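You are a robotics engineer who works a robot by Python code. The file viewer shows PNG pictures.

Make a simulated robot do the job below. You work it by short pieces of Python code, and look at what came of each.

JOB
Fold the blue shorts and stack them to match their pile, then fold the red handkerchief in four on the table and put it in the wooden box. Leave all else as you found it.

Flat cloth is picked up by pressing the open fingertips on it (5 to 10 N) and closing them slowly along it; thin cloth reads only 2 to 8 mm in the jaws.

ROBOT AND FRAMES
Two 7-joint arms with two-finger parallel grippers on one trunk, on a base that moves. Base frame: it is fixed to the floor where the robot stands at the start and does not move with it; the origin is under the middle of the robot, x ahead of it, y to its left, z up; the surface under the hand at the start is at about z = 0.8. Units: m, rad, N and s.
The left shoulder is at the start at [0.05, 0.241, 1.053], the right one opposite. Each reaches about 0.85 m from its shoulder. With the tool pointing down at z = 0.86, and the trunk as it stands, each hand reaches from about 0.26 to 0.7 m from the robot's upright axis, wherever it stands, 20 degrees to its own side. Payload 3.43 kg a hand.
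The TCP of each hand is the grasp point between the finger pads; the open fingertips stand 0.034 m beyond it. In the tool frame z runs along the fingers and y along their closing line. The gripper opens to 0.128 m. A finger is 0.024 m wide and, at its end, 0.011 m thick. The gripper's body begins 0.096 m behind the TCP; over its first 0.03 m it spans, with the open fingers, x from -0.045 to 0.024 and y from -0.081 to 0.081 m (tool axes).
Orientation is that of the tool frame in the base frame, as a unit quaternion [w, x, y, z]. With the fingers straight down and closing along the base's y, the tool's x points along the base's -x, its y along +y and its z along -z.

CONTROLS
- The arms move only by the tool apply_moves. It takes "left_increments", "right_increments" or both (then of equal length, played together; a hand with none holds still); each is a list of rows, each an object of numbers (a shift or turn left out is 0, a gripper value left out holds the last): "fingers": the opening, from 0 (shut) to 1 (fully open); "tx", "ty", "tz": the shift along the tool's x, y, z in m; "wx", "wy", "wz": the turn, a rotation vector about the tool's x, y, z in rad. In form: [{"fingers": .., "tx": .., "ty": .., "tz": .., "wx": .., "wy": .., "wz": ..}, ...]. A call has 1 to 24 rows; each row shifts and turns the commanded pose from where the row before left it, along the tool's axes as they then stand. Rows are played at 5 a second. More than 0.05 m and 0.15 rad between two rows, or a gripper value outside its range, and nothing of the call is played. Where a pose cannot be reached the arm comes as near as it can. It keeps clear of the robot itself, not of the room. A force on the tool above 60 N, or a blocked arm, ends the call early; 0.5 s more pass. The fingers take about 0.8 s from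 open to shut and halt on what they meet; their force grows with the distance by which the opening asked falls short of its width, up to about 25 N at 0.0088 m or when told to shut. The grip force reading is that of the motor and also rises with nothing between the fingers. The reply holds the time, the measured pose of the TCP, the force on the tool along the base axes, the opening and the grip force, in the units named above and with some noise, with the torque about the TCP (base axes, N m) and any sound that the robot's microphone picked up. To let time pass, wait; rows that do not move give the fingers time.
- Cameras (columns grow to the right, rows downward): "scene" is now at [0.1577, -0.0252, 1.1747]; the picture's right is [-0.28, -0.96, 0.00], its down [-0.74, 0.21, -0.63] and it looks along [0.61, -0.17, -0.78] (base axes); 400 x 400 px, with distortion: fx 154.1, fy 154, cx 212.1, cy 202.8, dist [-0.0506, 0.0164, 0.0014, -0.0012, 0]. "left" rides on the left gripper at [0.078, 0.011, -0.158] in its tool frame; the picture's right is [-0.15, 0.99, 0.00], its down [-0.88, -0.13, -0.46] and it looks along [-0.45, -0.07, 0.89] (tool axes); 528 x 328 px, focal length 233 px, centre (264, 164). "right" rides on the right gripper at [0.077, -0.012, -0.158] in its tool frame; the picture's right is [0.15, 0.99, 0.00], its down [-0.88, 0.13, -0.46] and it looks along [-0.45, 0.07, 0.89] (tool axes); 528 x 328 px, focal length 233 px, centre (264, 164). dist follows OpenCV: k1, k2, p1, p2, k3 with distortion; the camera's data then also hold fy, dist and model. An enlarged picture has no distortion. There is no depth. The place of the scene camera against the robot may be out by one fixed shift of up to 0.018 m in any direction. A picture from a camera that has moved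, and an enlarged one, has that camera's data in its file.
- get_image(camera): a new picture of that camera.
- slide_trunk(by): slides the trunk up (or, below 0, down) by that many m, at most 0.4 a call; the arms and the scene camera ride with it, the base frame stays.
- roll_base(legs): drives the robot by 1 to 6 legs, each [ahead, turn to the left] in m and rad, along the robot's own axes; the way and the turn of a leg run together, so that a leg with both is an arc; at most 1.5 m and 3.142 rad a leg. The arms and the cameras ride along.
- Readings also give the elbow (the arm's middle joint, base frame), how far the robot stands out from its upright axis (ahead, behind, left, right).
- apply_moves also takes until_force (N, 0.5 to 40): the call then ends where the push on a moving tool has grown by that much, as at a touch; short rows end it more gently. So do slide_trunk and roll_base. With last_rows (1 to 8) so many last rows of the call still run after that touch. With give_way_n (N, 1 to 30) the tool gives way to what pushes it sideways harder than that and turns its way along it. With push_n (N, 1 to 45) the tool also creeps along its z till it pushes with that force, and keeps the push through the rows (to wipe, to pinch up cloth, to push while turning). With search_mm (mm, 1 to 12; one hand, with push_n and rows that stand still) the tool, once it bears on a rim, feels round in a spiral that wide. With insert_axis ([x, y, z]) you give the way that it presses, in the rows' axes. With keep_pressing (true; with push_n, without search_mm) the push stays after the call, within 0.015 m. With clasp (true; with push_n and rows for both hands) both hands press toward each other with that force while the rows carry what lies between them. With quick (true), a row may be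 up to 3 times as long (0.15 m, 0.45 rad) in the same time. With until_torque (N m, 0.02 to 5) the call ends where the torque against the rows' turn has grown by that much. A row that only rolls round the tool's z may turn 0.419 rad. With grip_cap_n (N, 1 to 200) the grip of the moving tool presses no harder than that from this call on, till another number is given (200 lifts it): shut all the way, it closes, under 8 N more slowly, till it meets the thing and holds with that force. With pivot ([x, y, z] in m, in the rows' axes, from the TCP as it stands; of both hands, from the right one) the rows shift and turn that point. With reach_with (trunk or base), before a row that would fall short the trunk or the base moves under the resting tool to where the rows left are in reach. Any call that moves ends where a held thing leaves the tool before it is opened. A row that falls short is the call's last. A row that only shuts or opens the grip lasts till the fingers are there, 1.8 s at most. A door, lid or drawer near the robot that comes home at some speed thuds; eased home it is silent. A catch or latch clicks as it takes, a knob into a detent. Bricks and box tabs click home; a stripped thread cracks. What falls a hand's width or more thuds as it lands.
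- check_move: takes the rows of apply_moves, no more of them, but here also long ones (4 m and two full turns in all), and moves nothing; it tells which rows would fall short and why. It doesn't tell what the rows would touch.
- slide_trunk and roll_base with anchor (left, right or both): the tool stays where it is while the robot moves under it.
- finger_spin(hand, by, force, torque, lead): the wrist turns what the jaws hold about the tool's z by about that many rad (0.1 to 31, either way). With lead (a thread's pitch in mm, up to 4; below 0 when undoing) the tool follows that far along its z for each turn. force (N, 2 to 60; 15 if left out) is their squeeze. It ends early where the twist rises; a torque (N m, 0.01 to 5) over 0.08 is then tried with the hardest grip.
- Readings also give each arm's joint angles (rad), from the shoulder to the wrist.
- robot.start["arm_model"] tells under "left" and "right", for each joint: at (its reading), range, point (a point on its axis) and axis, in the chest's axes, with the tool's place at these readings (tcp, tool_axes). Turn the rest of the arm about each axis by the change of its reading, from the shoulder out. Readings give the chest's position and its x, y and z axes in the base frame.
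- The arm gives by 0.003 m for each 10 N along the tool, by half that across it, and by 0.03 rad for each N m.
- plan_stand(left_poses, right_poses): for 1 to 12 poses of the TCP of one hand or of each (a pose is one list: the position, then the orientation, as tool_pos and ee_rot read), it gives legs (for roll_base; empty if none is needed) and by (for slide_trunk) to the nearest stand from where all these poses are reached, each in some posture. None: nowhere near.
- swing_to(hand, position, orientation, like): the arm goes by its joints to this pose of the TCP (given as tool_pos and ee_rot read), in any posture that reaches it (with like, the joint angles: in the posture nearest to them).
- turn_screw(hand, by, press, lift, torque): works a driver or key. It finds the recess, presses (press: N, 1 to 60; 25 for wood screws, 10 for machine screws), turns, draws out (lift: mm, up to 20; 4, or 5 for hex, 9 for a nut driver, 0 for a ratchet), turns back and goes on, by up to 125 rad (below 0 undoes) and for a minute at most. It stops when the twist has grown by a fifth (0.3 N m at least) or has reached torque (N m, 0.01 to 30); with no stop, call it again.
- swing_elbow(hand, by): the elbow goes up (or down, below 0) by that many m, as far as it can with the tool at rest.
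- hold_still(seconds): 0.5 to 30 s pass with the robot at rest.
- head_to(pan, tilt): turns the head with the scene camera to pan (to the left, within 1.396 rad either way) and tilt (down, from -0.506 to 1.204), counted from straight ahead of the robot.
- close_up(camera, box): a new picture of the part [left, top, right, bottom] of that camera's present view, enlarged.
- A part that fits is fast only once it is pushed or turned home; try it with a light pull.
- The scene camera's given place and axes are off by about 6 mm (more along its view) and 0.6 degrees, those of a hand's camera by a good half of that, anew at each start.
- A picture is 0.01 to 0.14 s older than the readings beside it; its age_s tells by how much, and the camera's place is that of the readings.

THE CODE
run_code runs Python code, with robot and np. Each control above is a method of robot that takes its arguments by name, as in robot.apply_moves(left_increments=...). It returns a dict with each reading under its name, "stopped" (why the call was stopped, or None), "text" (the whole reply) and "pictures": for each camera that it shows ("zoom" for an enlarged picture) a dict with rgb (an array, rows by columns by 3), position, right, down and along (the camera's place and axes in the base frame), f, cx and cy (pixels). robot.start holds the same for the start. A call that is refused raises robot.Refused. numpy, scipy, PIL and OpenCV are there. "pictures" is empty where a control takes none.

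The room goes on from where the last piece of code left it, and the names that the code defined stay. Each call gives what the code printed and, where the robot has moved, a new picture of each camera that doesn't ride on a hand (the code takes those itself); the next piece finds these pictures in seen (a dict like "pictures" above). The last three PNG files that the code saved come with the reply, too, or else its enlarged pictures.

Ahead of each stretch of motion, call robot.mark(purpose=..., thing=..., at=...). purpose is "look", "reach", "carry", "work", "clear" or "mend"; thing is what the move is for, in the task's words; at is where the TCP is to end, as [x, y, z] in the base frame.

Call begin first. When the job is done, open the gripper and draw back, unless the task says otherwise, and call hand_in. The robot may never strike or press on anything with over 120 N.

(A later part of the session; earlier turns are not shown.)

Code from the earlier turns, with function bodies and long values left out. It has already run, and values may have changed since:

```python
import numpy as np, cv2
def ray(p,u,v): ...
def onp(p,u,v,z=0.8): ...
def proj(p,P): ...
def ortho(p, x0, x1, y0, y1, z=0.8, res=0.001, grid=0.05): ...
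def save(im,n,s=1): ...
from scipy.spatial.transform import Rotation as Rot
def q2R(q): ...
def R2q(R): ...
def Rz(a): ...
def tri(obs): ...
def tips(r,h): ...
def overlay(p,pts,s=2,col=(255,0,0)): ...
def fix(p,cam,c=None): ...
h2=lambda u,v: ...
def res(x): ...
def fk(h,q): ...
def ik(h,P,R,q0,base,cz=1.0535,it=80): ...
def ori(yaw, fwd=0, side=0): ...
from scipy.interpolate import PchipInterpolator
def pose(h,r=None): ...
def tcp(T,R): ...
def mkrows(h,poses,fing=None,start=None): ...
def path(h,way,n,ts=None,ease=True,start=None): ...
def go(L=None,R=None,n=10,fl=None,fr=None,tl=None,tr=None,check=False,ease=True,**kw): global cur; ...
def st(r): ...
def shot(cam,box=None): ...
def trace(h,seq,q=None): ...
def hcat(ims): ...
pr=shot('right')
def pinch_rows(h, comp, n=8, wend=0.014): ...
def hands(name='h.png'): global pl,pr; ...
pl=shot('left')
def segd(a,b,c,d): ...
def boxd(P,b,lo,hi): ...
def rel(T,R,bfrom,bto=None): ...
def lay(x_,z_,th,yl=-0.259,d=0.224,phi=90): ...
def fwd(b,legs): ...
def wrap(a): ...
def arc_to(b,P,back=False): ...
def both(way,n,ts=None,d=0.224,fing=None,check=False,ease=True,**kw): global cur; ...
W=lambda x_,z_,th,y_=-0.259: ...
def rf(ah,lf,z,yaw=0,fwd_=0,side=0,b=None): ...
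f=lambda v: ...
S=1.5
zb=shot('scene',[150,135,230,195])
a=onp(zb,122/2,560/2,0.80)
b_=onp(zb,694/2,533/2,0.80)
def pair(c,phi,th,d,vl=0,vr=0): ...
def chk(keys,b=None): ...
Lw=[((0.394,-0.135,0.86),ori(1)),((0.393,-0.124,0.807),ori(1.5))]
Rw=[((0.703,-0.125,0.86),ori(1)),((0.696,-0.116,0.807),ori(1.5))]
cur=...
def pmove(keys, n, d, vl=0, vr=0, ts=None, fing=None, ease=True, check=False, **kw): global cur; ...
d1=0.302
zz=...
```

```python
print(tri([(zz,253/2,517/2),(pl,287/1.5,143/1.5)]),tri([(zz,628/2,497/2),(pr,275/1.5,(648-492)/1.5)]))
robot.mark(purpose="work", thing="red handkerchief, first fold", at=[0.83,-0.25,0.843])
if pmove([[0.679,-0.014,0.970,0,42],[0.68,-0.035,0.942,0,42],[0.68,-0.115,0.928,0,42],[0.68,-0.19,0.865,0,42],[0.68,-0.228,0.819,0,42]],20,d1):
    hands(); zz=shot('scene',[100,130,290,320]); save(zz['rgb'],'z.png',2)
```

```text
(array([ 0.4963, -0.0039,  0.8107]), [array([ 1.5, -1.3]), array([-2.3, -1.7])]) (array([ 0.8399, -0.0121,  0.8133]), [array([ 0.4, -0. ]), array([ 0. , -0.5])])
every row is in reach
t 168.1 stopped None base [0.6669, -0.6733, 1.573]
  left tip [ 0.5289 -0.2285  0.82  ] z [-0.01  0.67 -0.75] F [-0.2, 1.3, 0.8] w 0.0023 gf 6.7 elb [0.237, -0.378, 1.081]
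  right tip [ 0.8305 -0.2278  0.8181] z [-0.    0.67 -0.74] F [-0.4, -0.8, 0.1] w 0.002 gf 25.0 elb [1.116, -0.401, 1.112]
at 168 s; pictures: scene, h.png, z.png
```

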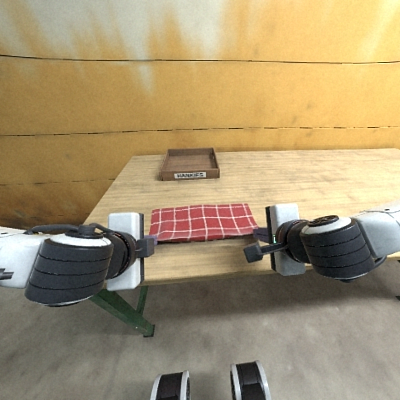

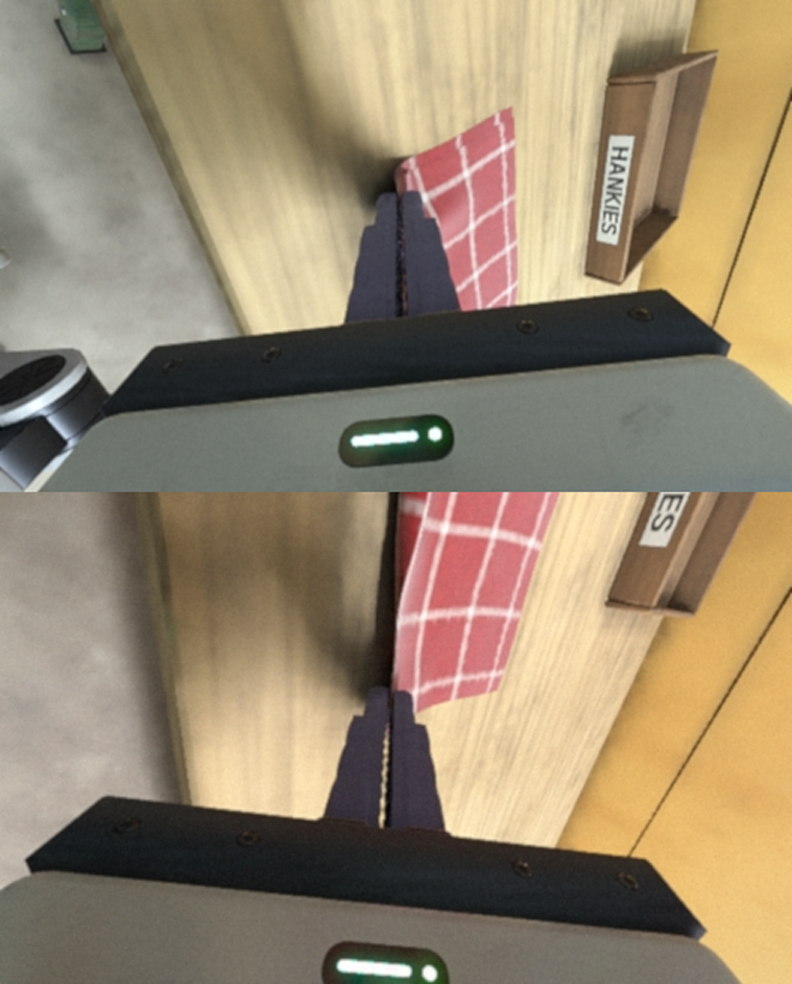

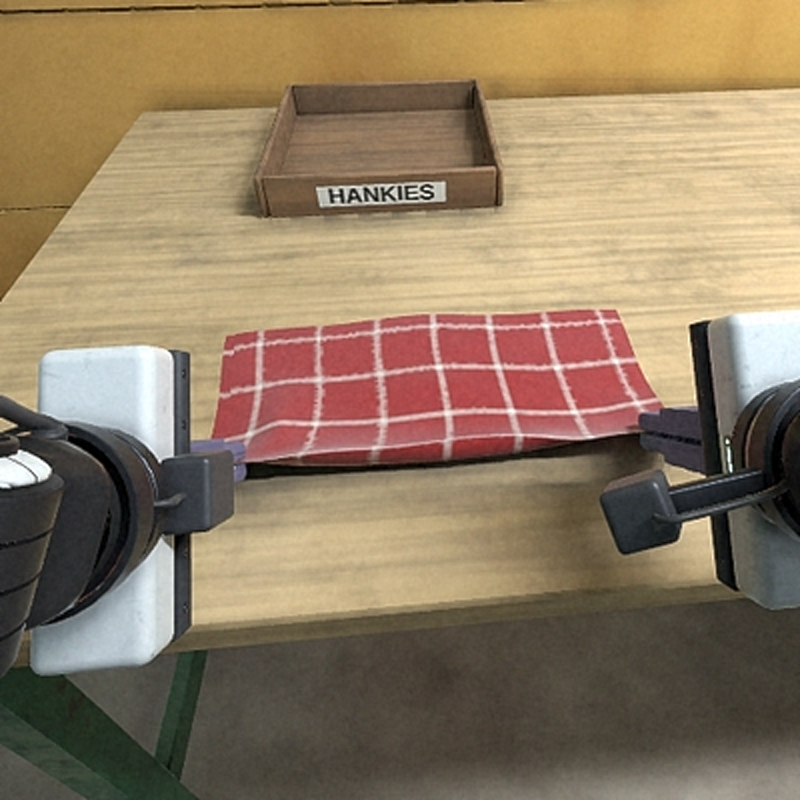

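```python
robot.mark(purpose="clear", thing="red handkerchief, first fold", at=[0.83,-0.28,0.90])
if pmove([[0.68,-0.228,0.819,0,42],[0.68,-0.229,0.819,0,42],[0.68,-0.232,0.82,0,42],[0.68,-0.262,0.831,0,36],[0.68,-0.265,0.875,0,20]],10,d1,ts=[0,.14,.3,.65,1],fing=[0.12,0.14]+[0.15]*5+[0.22,0.28,0.28],ease=False):
    hands(); zz=shot('scene',[100,130,290,320]); save(zz['rgb'],'z.png',2)
    save(ortho(zz,0.45,0.9,-0.33,0.0,z=0.802,res=0.0006),'o.png')
```

```text
right hand would fall short: row 4, 5 (row 4: joint 4 at its end (1 is at the shoulder); short by 0.008 m and 0.017 rad; another posture of the arm reaches the last pose; with reach_with the robot looks for a place from which the rows are in reach)
at 168 s; pictures: scene
```

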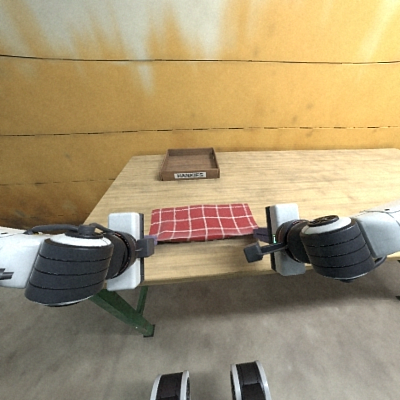

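```python
if pmove([[0.68,-0.228,0.819,0,42],[0.68,-0.229,0.819,0,41.5],[0.68,-0.233,0.819,0,40],[0.68,-0.265,0.826,0,28],[0.68,-0.268,0.875,0,14]],10,d1,ts=[0,.14,.3,.65,1],fing=[0.12,0.14]+[0.15]*5+[0.22,0.28,0.28],ease=False):
    hands(); zz=shot('scene',[100,130,290,320]); save(zz['rgb'],'z.png',2)
    save(ortho(zz,0.45,0.9,-0.33,0.0,z=0.802,res=0.0006),'o.png')
```

```text
every row is in reach
t 170.6 stopped None base [0.6669, -0.6734, 1.573]
  left tip [ 0.529  -0.2676  0.8753] z [ 0.01  0.24 -0.97] F [1.3, 0.7, -0.2] w 0.0362 gf 0.0 elb [0.232, -0.39, 1.121]
  right tip [ 0.8314 -0.2674  0.8761] z [ 0.01  0.24 -0.97] F [0.2, -0.4, -1.3] w 0.036 gf 0.0 elb [1.117, -0.42, 1.159]
at 171 s; pictures: scene, h.png, z.png, o.png
```

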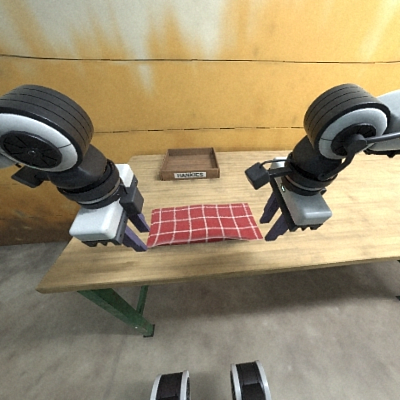

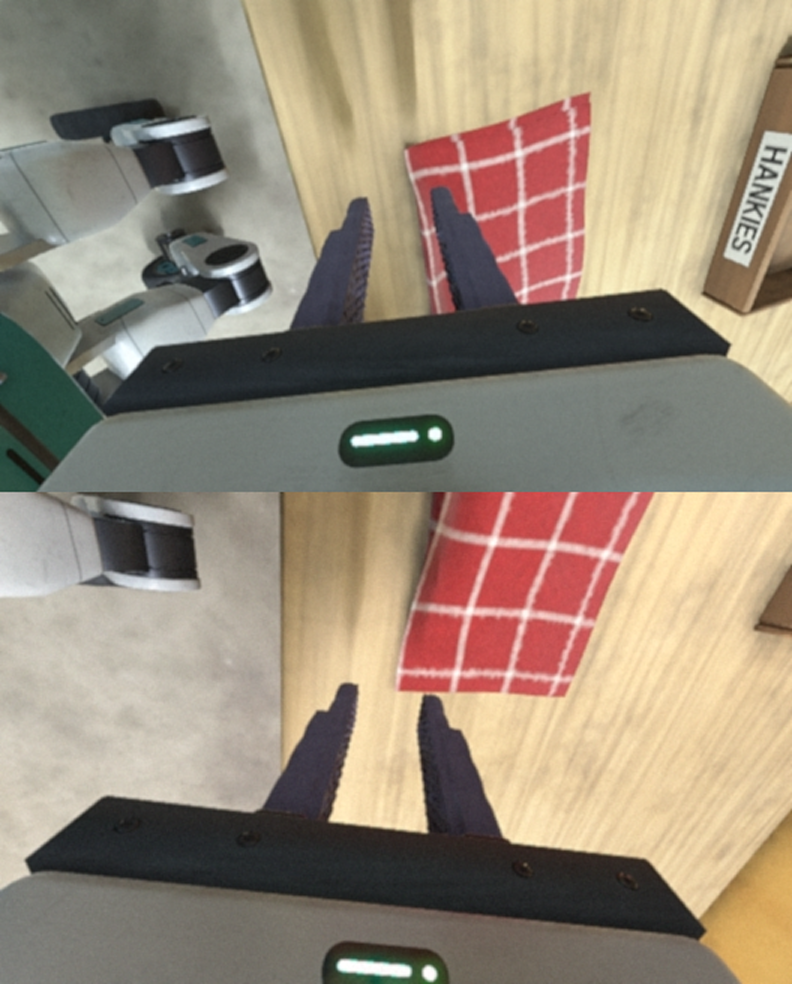

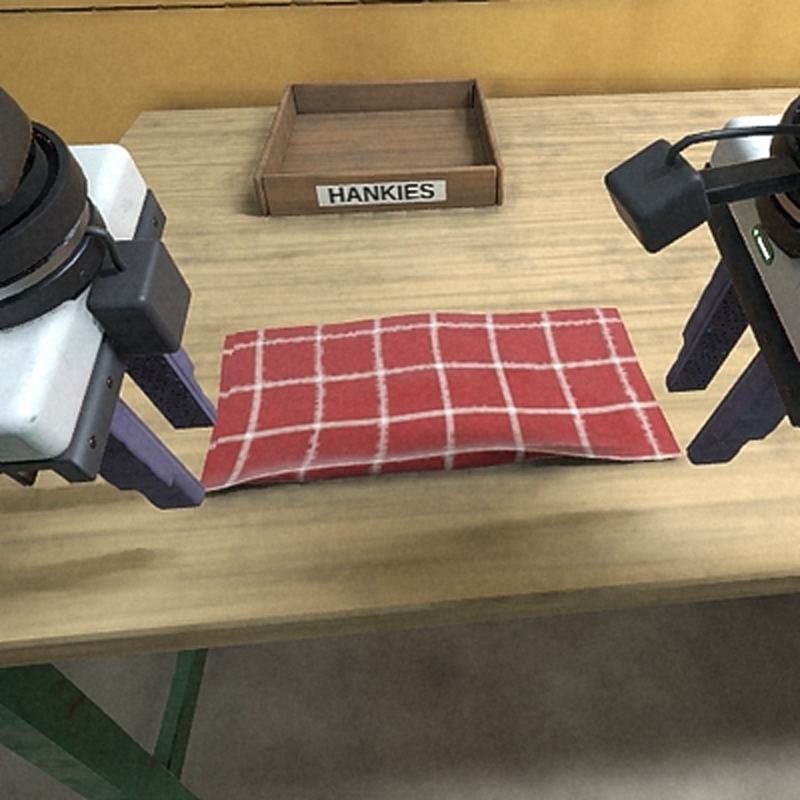

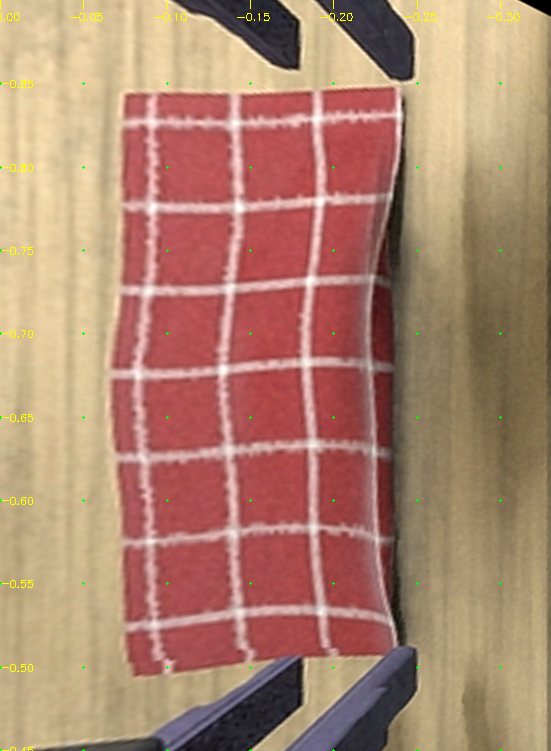

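```python
print('FL',onp(pl,590/S,93/S,0.802),'NL',onp(pl,405/S,148/S,0.804),'NR',onp(pr,396/S,(689-492)/S,0.804),'FR',onp(pr,566/S,(697-492)/S,0.802))
robot.mark(purpose="reach", thing="red handkerchief, second fold line", at=[0.675,-0.097,0.84])
kL,kR=pair((0.677,-0.1555,0.838),92.5,0,0.118,26,5)
Lw=[((0.60,-0.255,0.88),ori(50,14,5)),kL]; Rw=[((0.77,-0.15,0.88),ori(48,-2,5)),kR]
go(Lw,Rw,n=18,fl=0.04/0.128,fr=0.04/0.128,check=True)
```

```text
FL [ 0.4965 -0.0817  0.802 ] NL [ 0.5096 -0.2416  0.804 ] NR [ 0.8473 -0.243   0.804 ] FR [ 0.8464 -0.0765  0.802 ]
every row is in reach
at 171 s; pictures: scene
```

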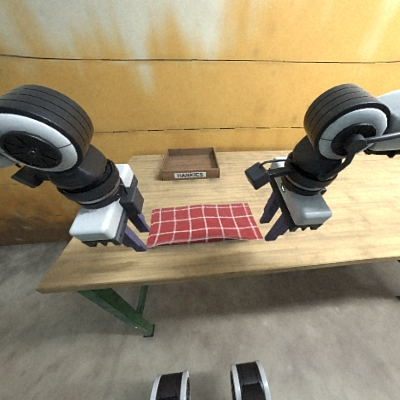

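```python
go(Lw,Rw,n=18,fl=0.04/0.128,fr=0.04/0.128)
hands()
save(hcat([ortho(pl,0.48,0.88,-0.30,-0.02,z=0.803,res=0.0007),ortho(pr,0.48,0.88,-0.30,-0.02,z=0.803,res=0.0007)]),'o.png')
```

```text
t 174.7 stopped None base [0.6669, -0.6734, 1.573]
  left tip [ 0.6794 -0.2137  0.8376] z [-0.02  0.44 -0.9 ] F [-0.5, -1.1, 0.7] w 0.0394 gf 0.0 elb [0.387, -0.324, 1.122]
  right tip [ 0.6738 -0.0977  0.837 ] z [ 0.   -0.09 -1.  ] F [0.4, 0.0, -0.9] w 0.0391 gf 0.1 elb [0.842, -0.321, 1.091]
at 175 s; pictures: scene, h.png, o.png
```

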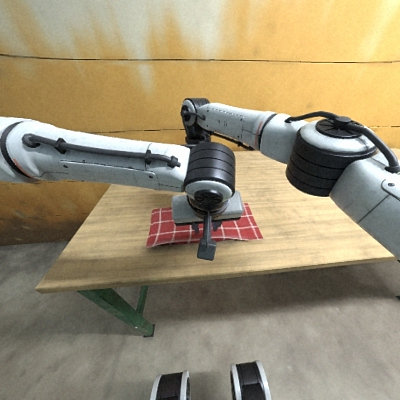

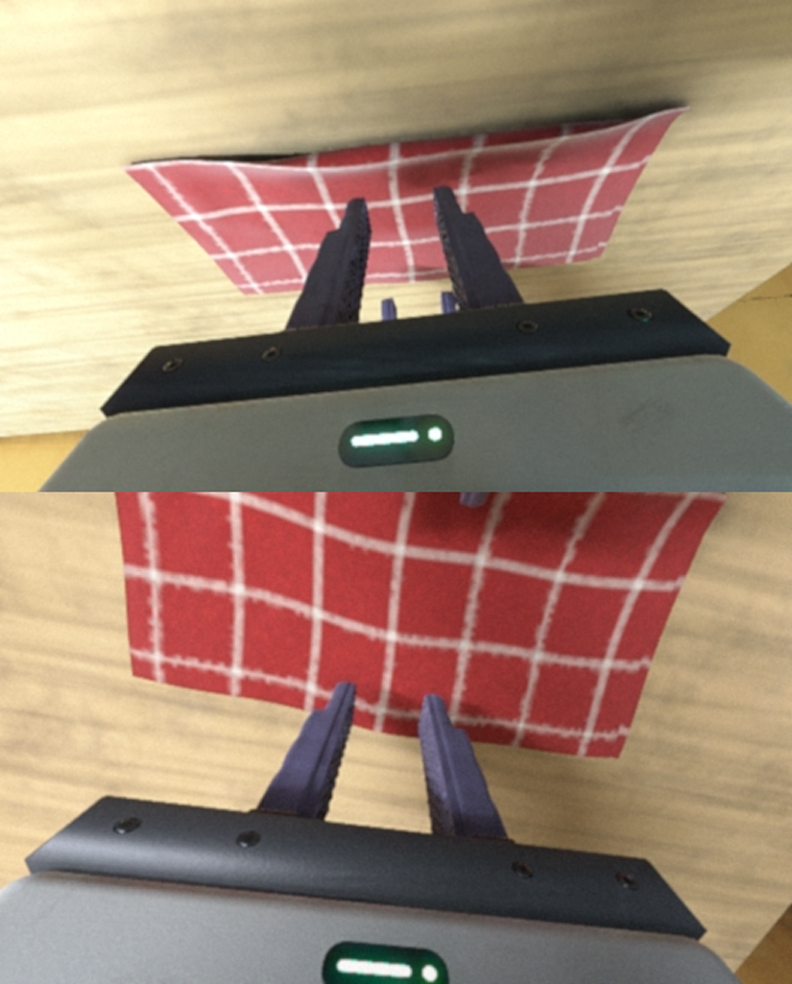

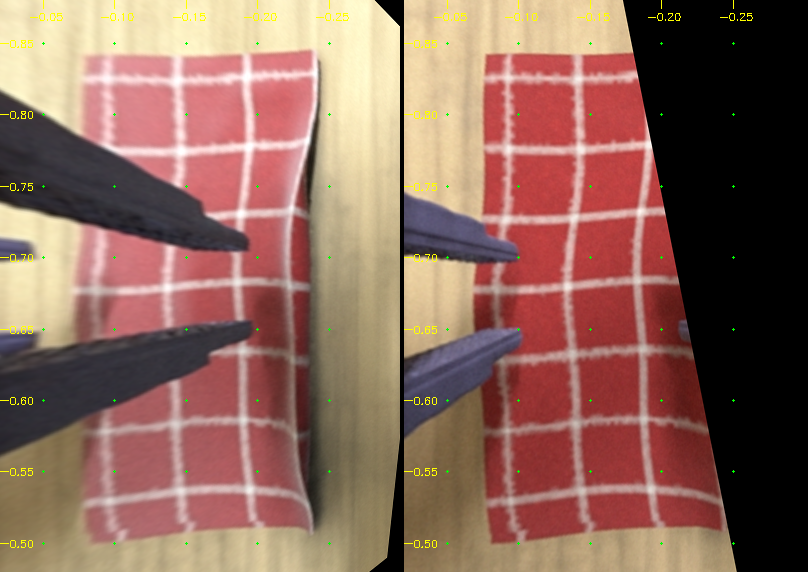

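```python
go([((0.678,-0.214,0.812),kL[1])],[((0.672,-0.099,0.807),kR[1])],n=4)
cur=robot.apply_moves(left_increments=[{}]*5,right_increments=[{}]*5,push_n=7); st(cur)
cur=robot.apply_moves(left_increments=pinch_rows('left',0,n=7,wend=0.013),right_increments=pinch_rows('right',0,n=7,wend=0.013),push_n=7); st(cur)
hands()
```

```text
t 175.9 stopped None base [0.6669, -0.6733, 1.573]
  left tip [ 0.678  -0.214   0.8115] z [-0.02  0.44 -0.9 ] F [0.6, 0.1, 0.4] w 0.0394 gf 0.0 elb [0.388, -0.321, 1.107]
  right tip [ 0.6719 -0.0984  0.8074] z [ 0.   -0.09 -1.  ] F [0.8, -0.7, 0.9] w 0.0391 gf 0.0 elb [0.846, -0.319, 1.077]
t 177.2 stopped None base [0.6669, -0.6734, 1.573]
  left tip [ 0.6782 -0.2113  0.8075] z [-0.02  0.44 -0.9 ] F [0.2, -2.3, 8.1] w 0.0394 gf 0.1 elb [0.388, -0.32, 1.104]
  right tip [ 0.6718 -0.0986  0.8026] z [ 0.   -0.08 -1.  ] F [0.2, -0.1, 8.0] w 0.0391 gf 0.0 elb [0.848, -0.318, 1.074]
t 184.5 stopped None base [0.6669, -0.6734, 1.573]
  left tip [ 0.6787 -0.2099  0.8074] z [-0.01  0.44 -0.9 ] F [0.3, -0.8, 8.3] w 0.002 gf 25.0 elb [0.387, -0.32, 1.102]
  right tip [ 0.6724 -0.0986  0.8025] z [ 0.   -0.08 -1.  ] F [0.4, 1.6, 6.8] w 0.0041 gf 2.8 elb [0.851, -0.318, 1.075]
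at 185 s; pictures: scene, h.png
```

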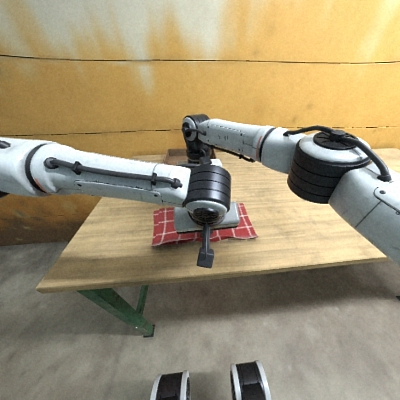

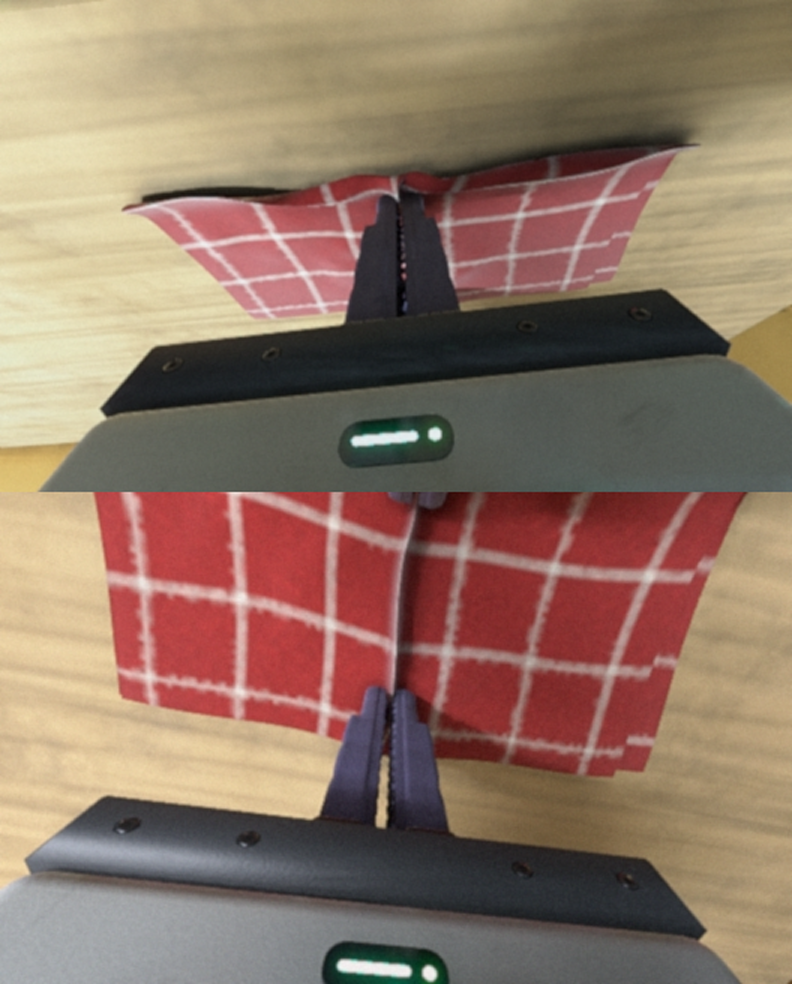

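```python
def Fr(q): return np.array(q[:3],float), Rz(np.radians(q[3]))@Rot.from_euler('x',q[4],degrees=True).as_matrix()
def setgrip(q):
    global GR
    c,F=Fr(q); GR={h:(F.T@(pose(h)[0]-c),F.T@pose(h)[1]) for h in ('left','right')}
def gpose(q,h):
    c,F=Fr(q); return c+F@GR[h][0], F@GR[h][1]
def gmove(keys,n,ts=None,fing=None,ease=True,check=False,**kw):
    global cur
    K=np.array(keys,float)
    if ts is None:
        dd=np.linalg.norm(np.diff(K[:,:3],axis=0),axis=1)+0.12*np.radians(np.abs(np.diff(K[:,3]))+np.abs(np.diff(K[:,4])))+1e-6
        ts=np.r_[0,np.cumsum(dd)]/dd.sum()
    ts=np.array(ts,float); ts[-1]=1
    s_=np.arange(1,n+1)/n
    if ease: s_=np.clip(0.5*s_+0.5*(3*s_*s_-2*s_**3),0,1)
    Q=PchipInterpolator(ts,K)(s_)
    a={h+'_increments':mkrows(h,[gpose(q,h) for q in Q],fing) for h in ('left','right')}
    t=robot.check_move(**a)['text']; print(t)
    if 'every row' in t and not check:
        cur=robot.apply_moves(**a,**kw); st(cur); return True
q0=[0.6755,-0.154,0.8025,93,0]; setgrip(q0)
robot.mark(purpose="work", thing="red handkerchief, second fold", at=[0.672,-0.096,0.91])
if gmove([q0,[0.6755,-0.154,0.878,93,0]],7,fing=[0]*7):
    hands(); zz=shot('scene',[135,170,275,310]); save(zz['rgb'],'z.png',2)
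```

```text
every row is in reach
t 186.6 stopped None base [0.6669, -0.6733, 1.573]
  left tip [ 0.6782 -0.2096  0.8789] z [-0.02  0.44 -0.9 ] F [1.6, -0.1, -0.4] w 0.0017 gf 25.0 elb [0.383, -0.329, 1.139]
  right tip [ 0.6723 -0.0987  0.873 ] z [ 0.   -0.09 -1.  ] F [0.5, 0.2, -1.1] w 0.002 gf 24.9 elb [0.833, -0.326, 1.107]
at 187 s; pictures: scene, h.png, z.png
```

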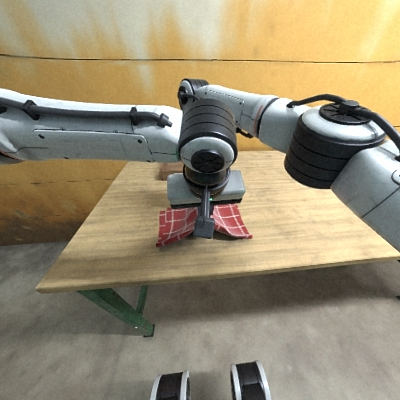

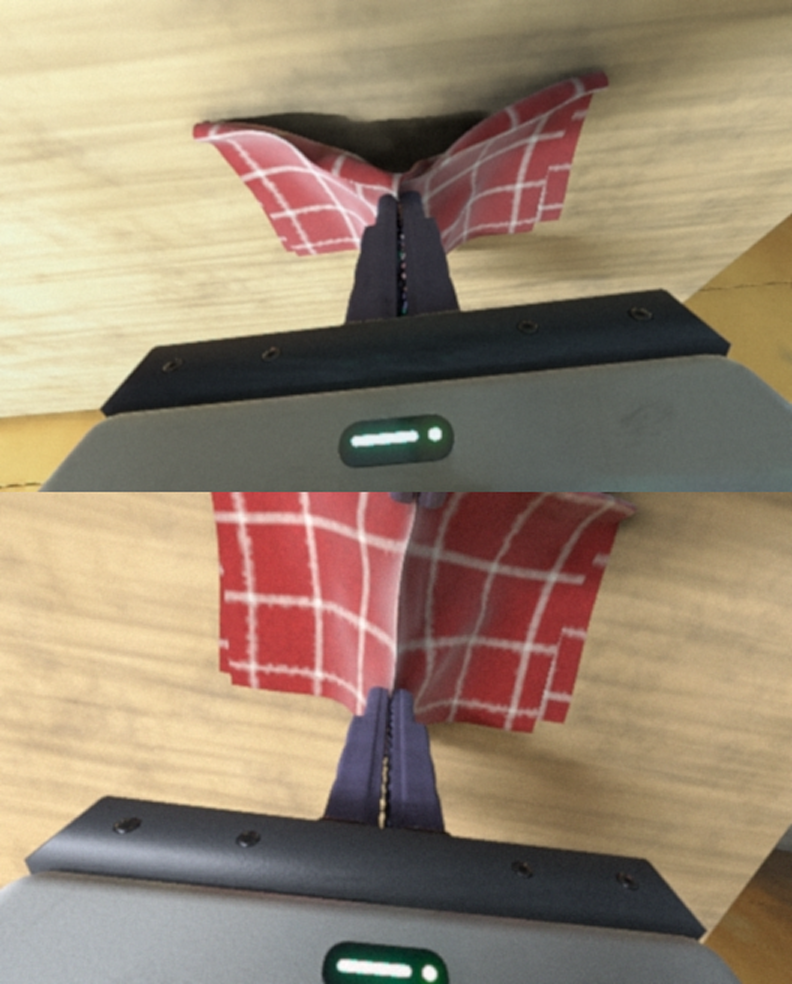

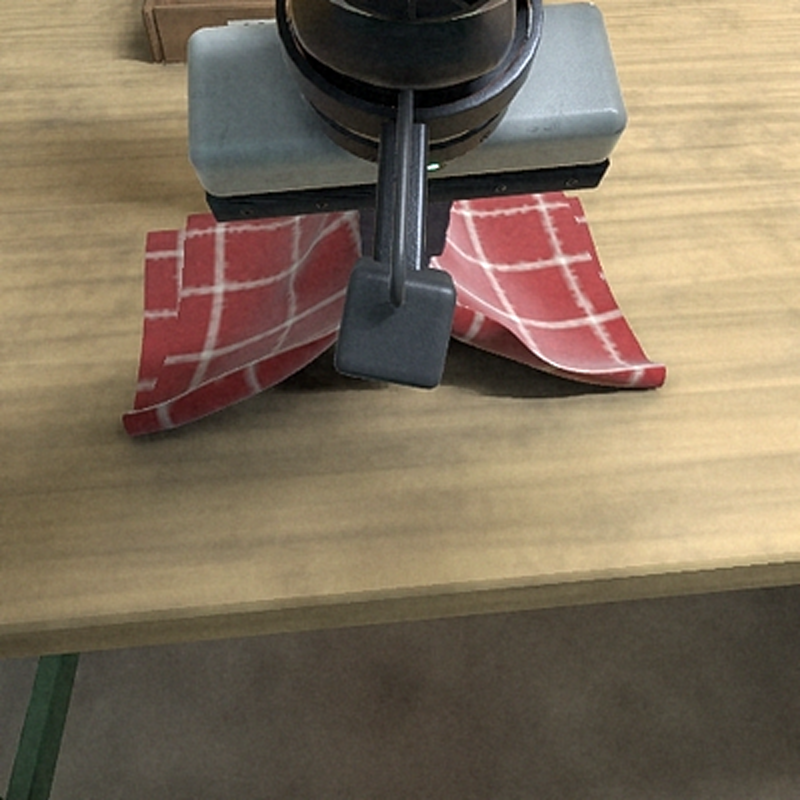

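```python
a_=shot('left',[170,50,370,180]); b_=shot('right',[180,70,360,185])
im=a_['rgb'].astype(float)/255; save((im**0.5*255).astype(np.uint8),'a.png',2); save(b_['rgb'],'b.png',2)
```

```text
at 187 s; pictures: a.png, b.png
```

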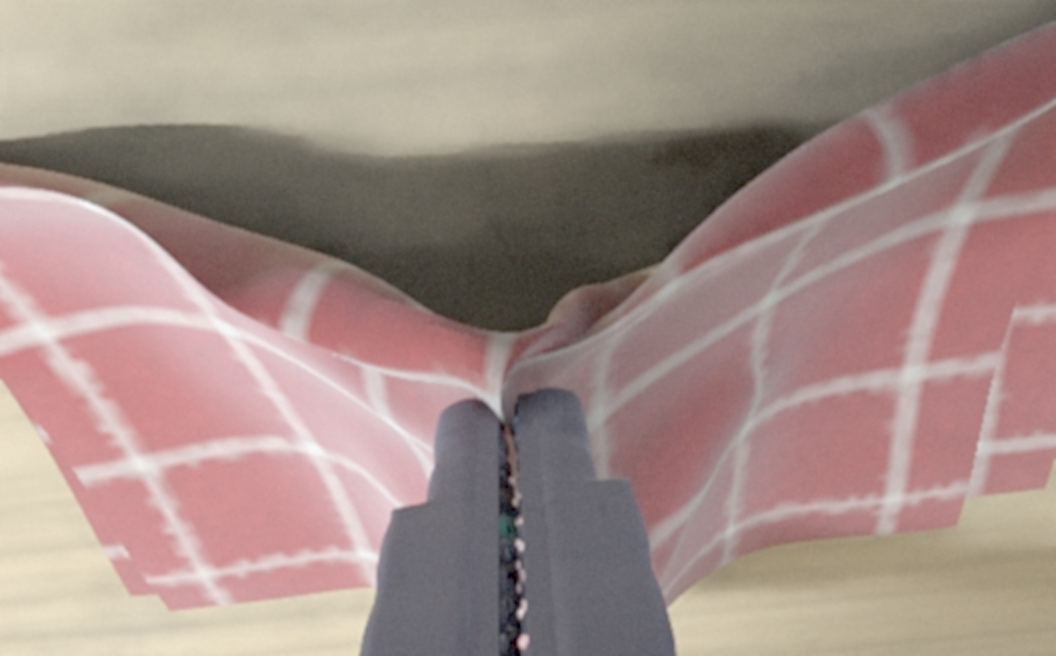

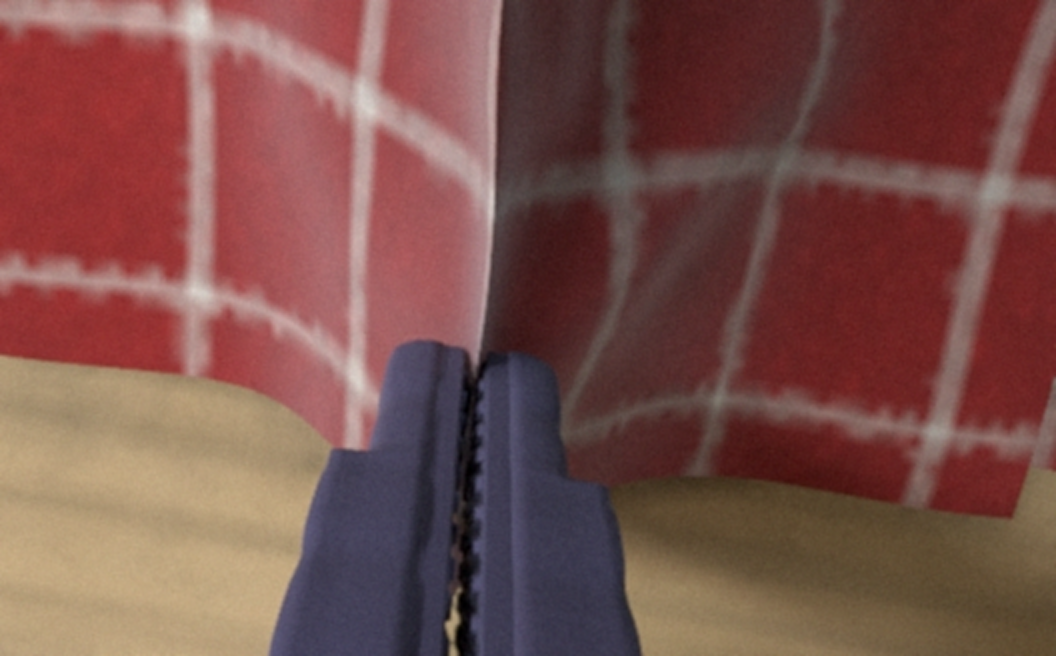

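```python
robot.mark(purpose="work", thing="red handkerchief, second fold", at=[0.672,-0.096,0.975])
if gmove([[0.6755,-0.154,0.875,93,0],[0.6755,-0.15,0.94,91,0]],6,fing=[0]*6):
    hands(); zz=shot('scene',[135,160,275,300]); save(zz['rgb'],'z.png',2)
```

```text
right hand would fall short: row 5 (row 5: the arm would meet the robot's body; short by 0.007 m and 0.0 rad; the last pose is in reach with the trunk moved by 0.05 m; with reach_with the robot looks for a place from which the rows are in reach)
at 187 s; pictures: scene
```

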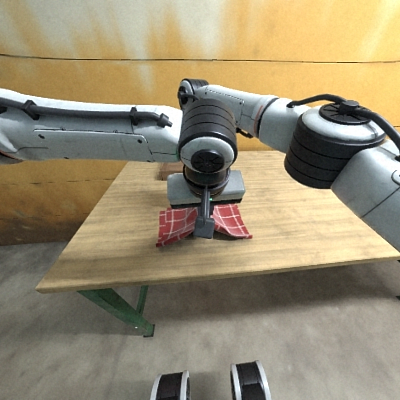

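```python
if gmove([[0.6755,-0.154,0.875,93,0],[0.682,-0.162,0.91,88,0],[0.688,-0.165,0.942,82,0]],7,fing=[0]*7):
    hands(); zz=shot('scene',[135,160,275,300]); save(zz['rgb'],'z.png',2)
```

```text
every row is in reach
t 188.6 stopped None base [0.6669, -0.6734, 1.573]
  left tip [ 0.6801 -0.2211  0.9463] z [ 0.07  0.44 -0.89] F [1.0, 2.1, 0.0] w 0.0017 gf 25.2 elb [0.362, -0.341, 1.163]
  right tip [ 0.6954 -0.1099  0.9416] z [-0.02 -0.07 -1.  ] F [-0.3, -0.8, -1.3] w 0.002 gf 24.6 elb [0.873, -0.328, 1.146]
at 189 s; pictures: scene, h.png, z.png
```

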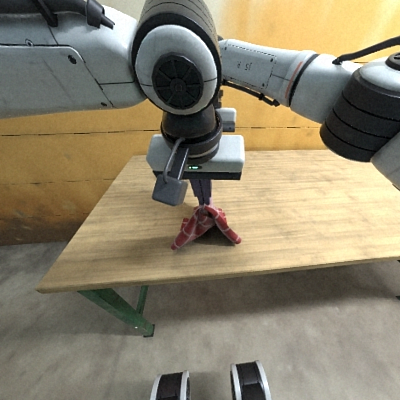

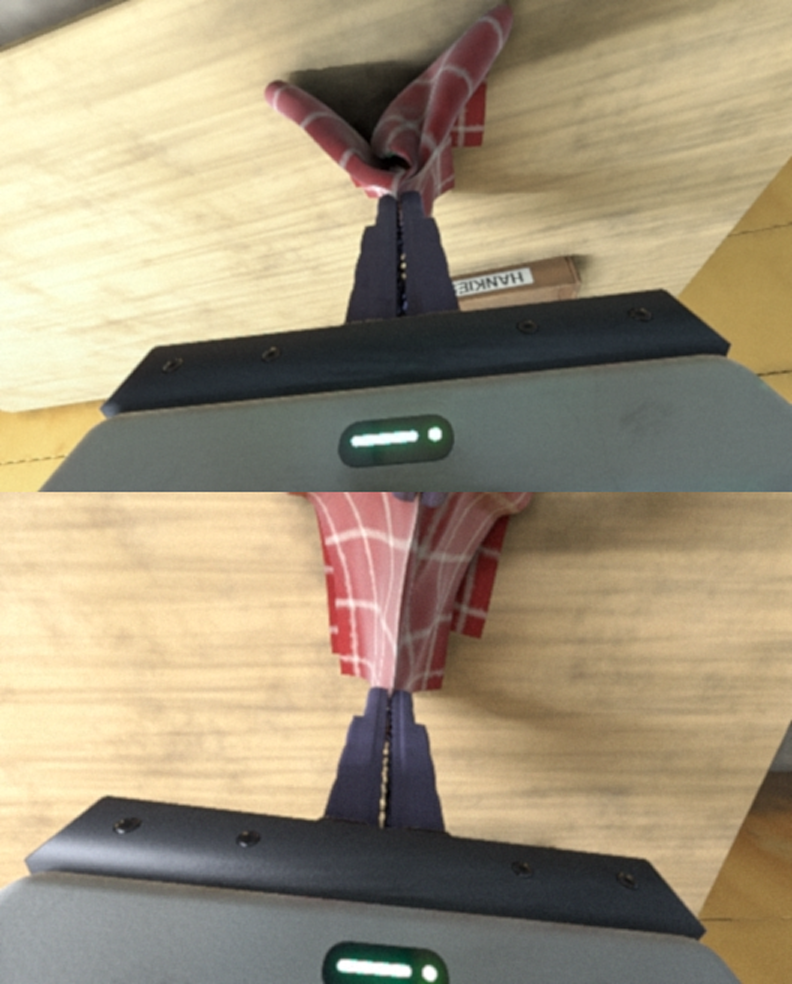

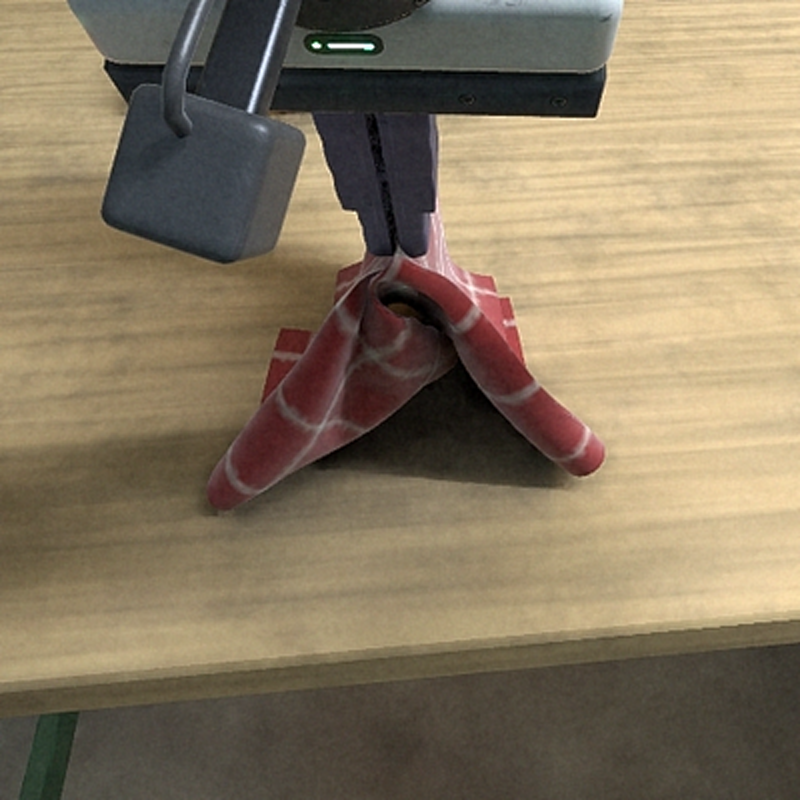

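```python
robot.mark(purpose="mend", thing="red handkerchief, lower layer slipped", at=[0.672,-0.096,0.85])
if gmove([[0.688,-0.165,0.942,82,0],[0.682,-0.16,0.905,88,0],[0.6755,-0.152,0.86,92,0],[0.6755,-0.15,0.818,92,0]],12):
    hands(); zz=shot('scene',[135,160,275,300]); save(zz['rgb'],'z.png',2)
```

```text
every row is in reach
t 191.6 stopped None base [0.6669, -0.6734, 1.573]
  left tip [ 0.6784 -0.2059  0.8232] z [-0.01  0.44 -0.9 ] F [0.1, 0.2, 1.3] w 0.0017 gf 24.8 elb [0.383, -0.322, 1.11]
  right tip [ 0.6741 -0.0948  0.8181] z [ 0.01 -0.08 -1.  ] F [0.4, -0.9, -0.5] w 0.002 gf 25.1 elb [0.844, -0.32, 1.081]
at 192 s; pictures: scene, h.png, z.png
```

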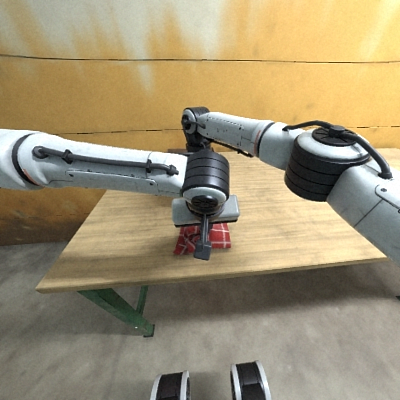

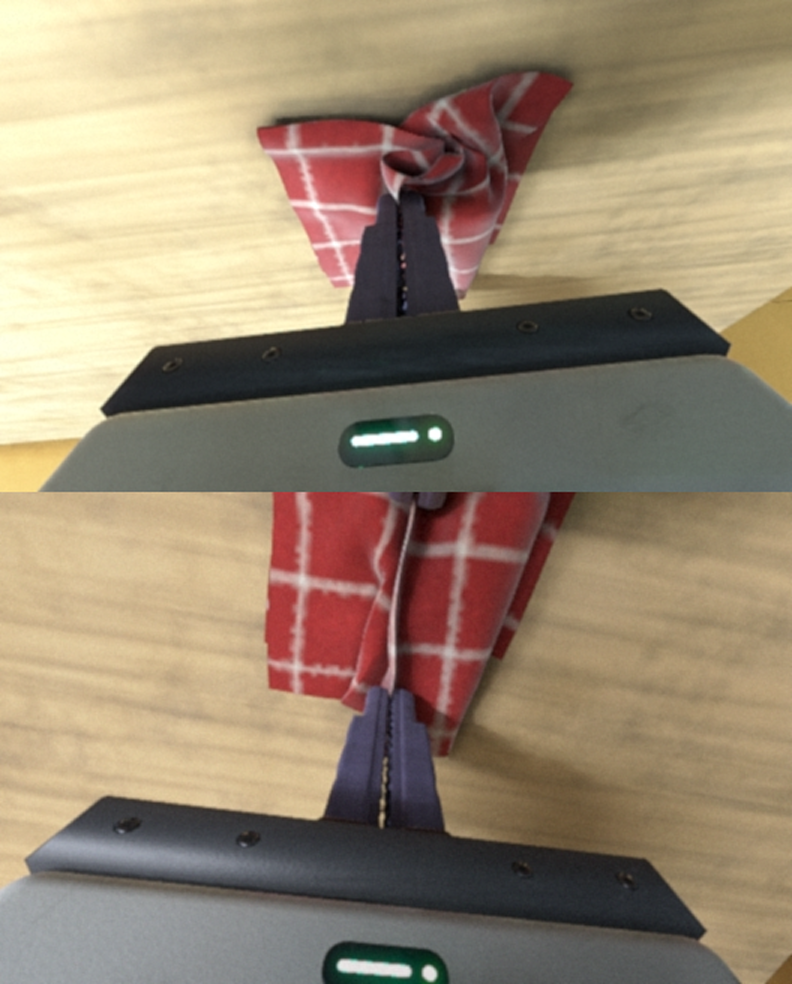

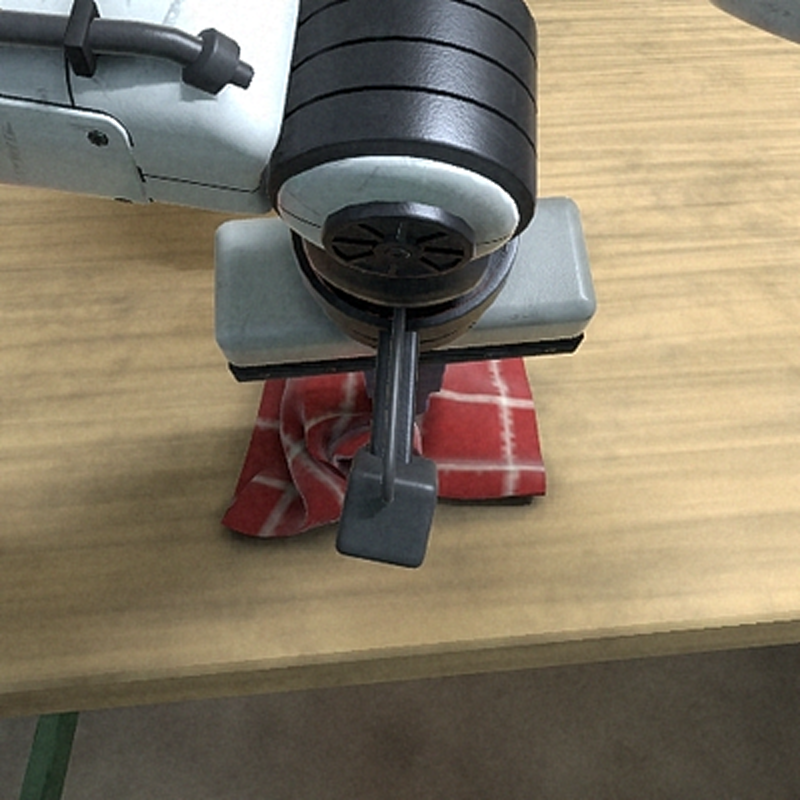

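```python
print('right end',tri([(zz,546/2,494/2),(pl,257/1.5,129/1.5)]),'left end',tri([(zz,221/2,522/2),(pl,574/1.5,85/1.5)]))
robot.mark(purpose="mend", thing="red handkerchief, ends of the first fold", at=[0.75,-0.24,0.90])
TL,RL=pose('left'); TR,RR=pose('right')
Lw=[(TL+[0,0,0.002],RL),(TL+[-0.005,-0.005,0.045],RL),((0.625,-0.24,0.885),ori(45,18)),((0.595,-0.245,0.875),ori(5,12))]
Rw=[(TR+[0,0,0.002],RR),(TR+[0.005,0,0.05],RR),((0.735,-0.16,0.885),ori(45,-8)),((0.755,-0.235,0.875),ori(5,-12))]
tt=[0,0.14,0.34,0.66,1]; f=[0.15,0.22]+[0.27]*17
go(Lw,Rw,n=19,tl=tt,tr=tt,fl=f,fr=f,check=True,ease=False)
```

```text
right end (array([ 0.7477, -0.2582,  0.8013]), [array([-0. , -0.7]), array([-0.2, -0.9])]) left end (array([ 0.5883, -0.2636,  0.8081]), [array([-0. , -0.6]), array([-0. , -0.8])])
every row is in reach
at 192 s; pictures: scene
```

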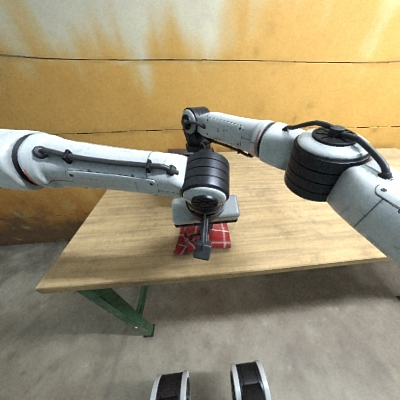

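```python
go(Lw,Rw,n=19,tl=tt,tr=tt,fl=f,fr=f,ease=False)
hands(); zz=shot('scene',[150,185,260,295]); save(zz['rgb'],'z.png',2)
save(hcat([ortho(zz,0.54,0.80,-0.31,-0.04,z=0.805,res=0.0005),ortho(pl,0.54,0.80,-0.31,-0.04,z=0.805,res=0.0005),ortho(pr,0.54,0.80,-0.31,-0.04,z=0.805,res=0.0005)]),'o.png')
```

```text
t 197.1 stopped None base [0.6669, -0.6734, 1.573]
  left tip [ 0.5947 -0.2456  0.8744] z [ 0.21  0.02 -0.98] F [2.3, 0.3, 0.3] w 0.0348 gf 0.1 elb [0.263, -0.363, 1.095]
  right tip [ 0.754  -0.2354  0.8745] z [-0.21 -0.01 -0.98] F [1.2, 1.4, -0.3] w 0.0348 gf 0.0 elb [1.075, -0.374, 1.133]
at 197 s; pictures: scene, h.png, z.png, o.png
```

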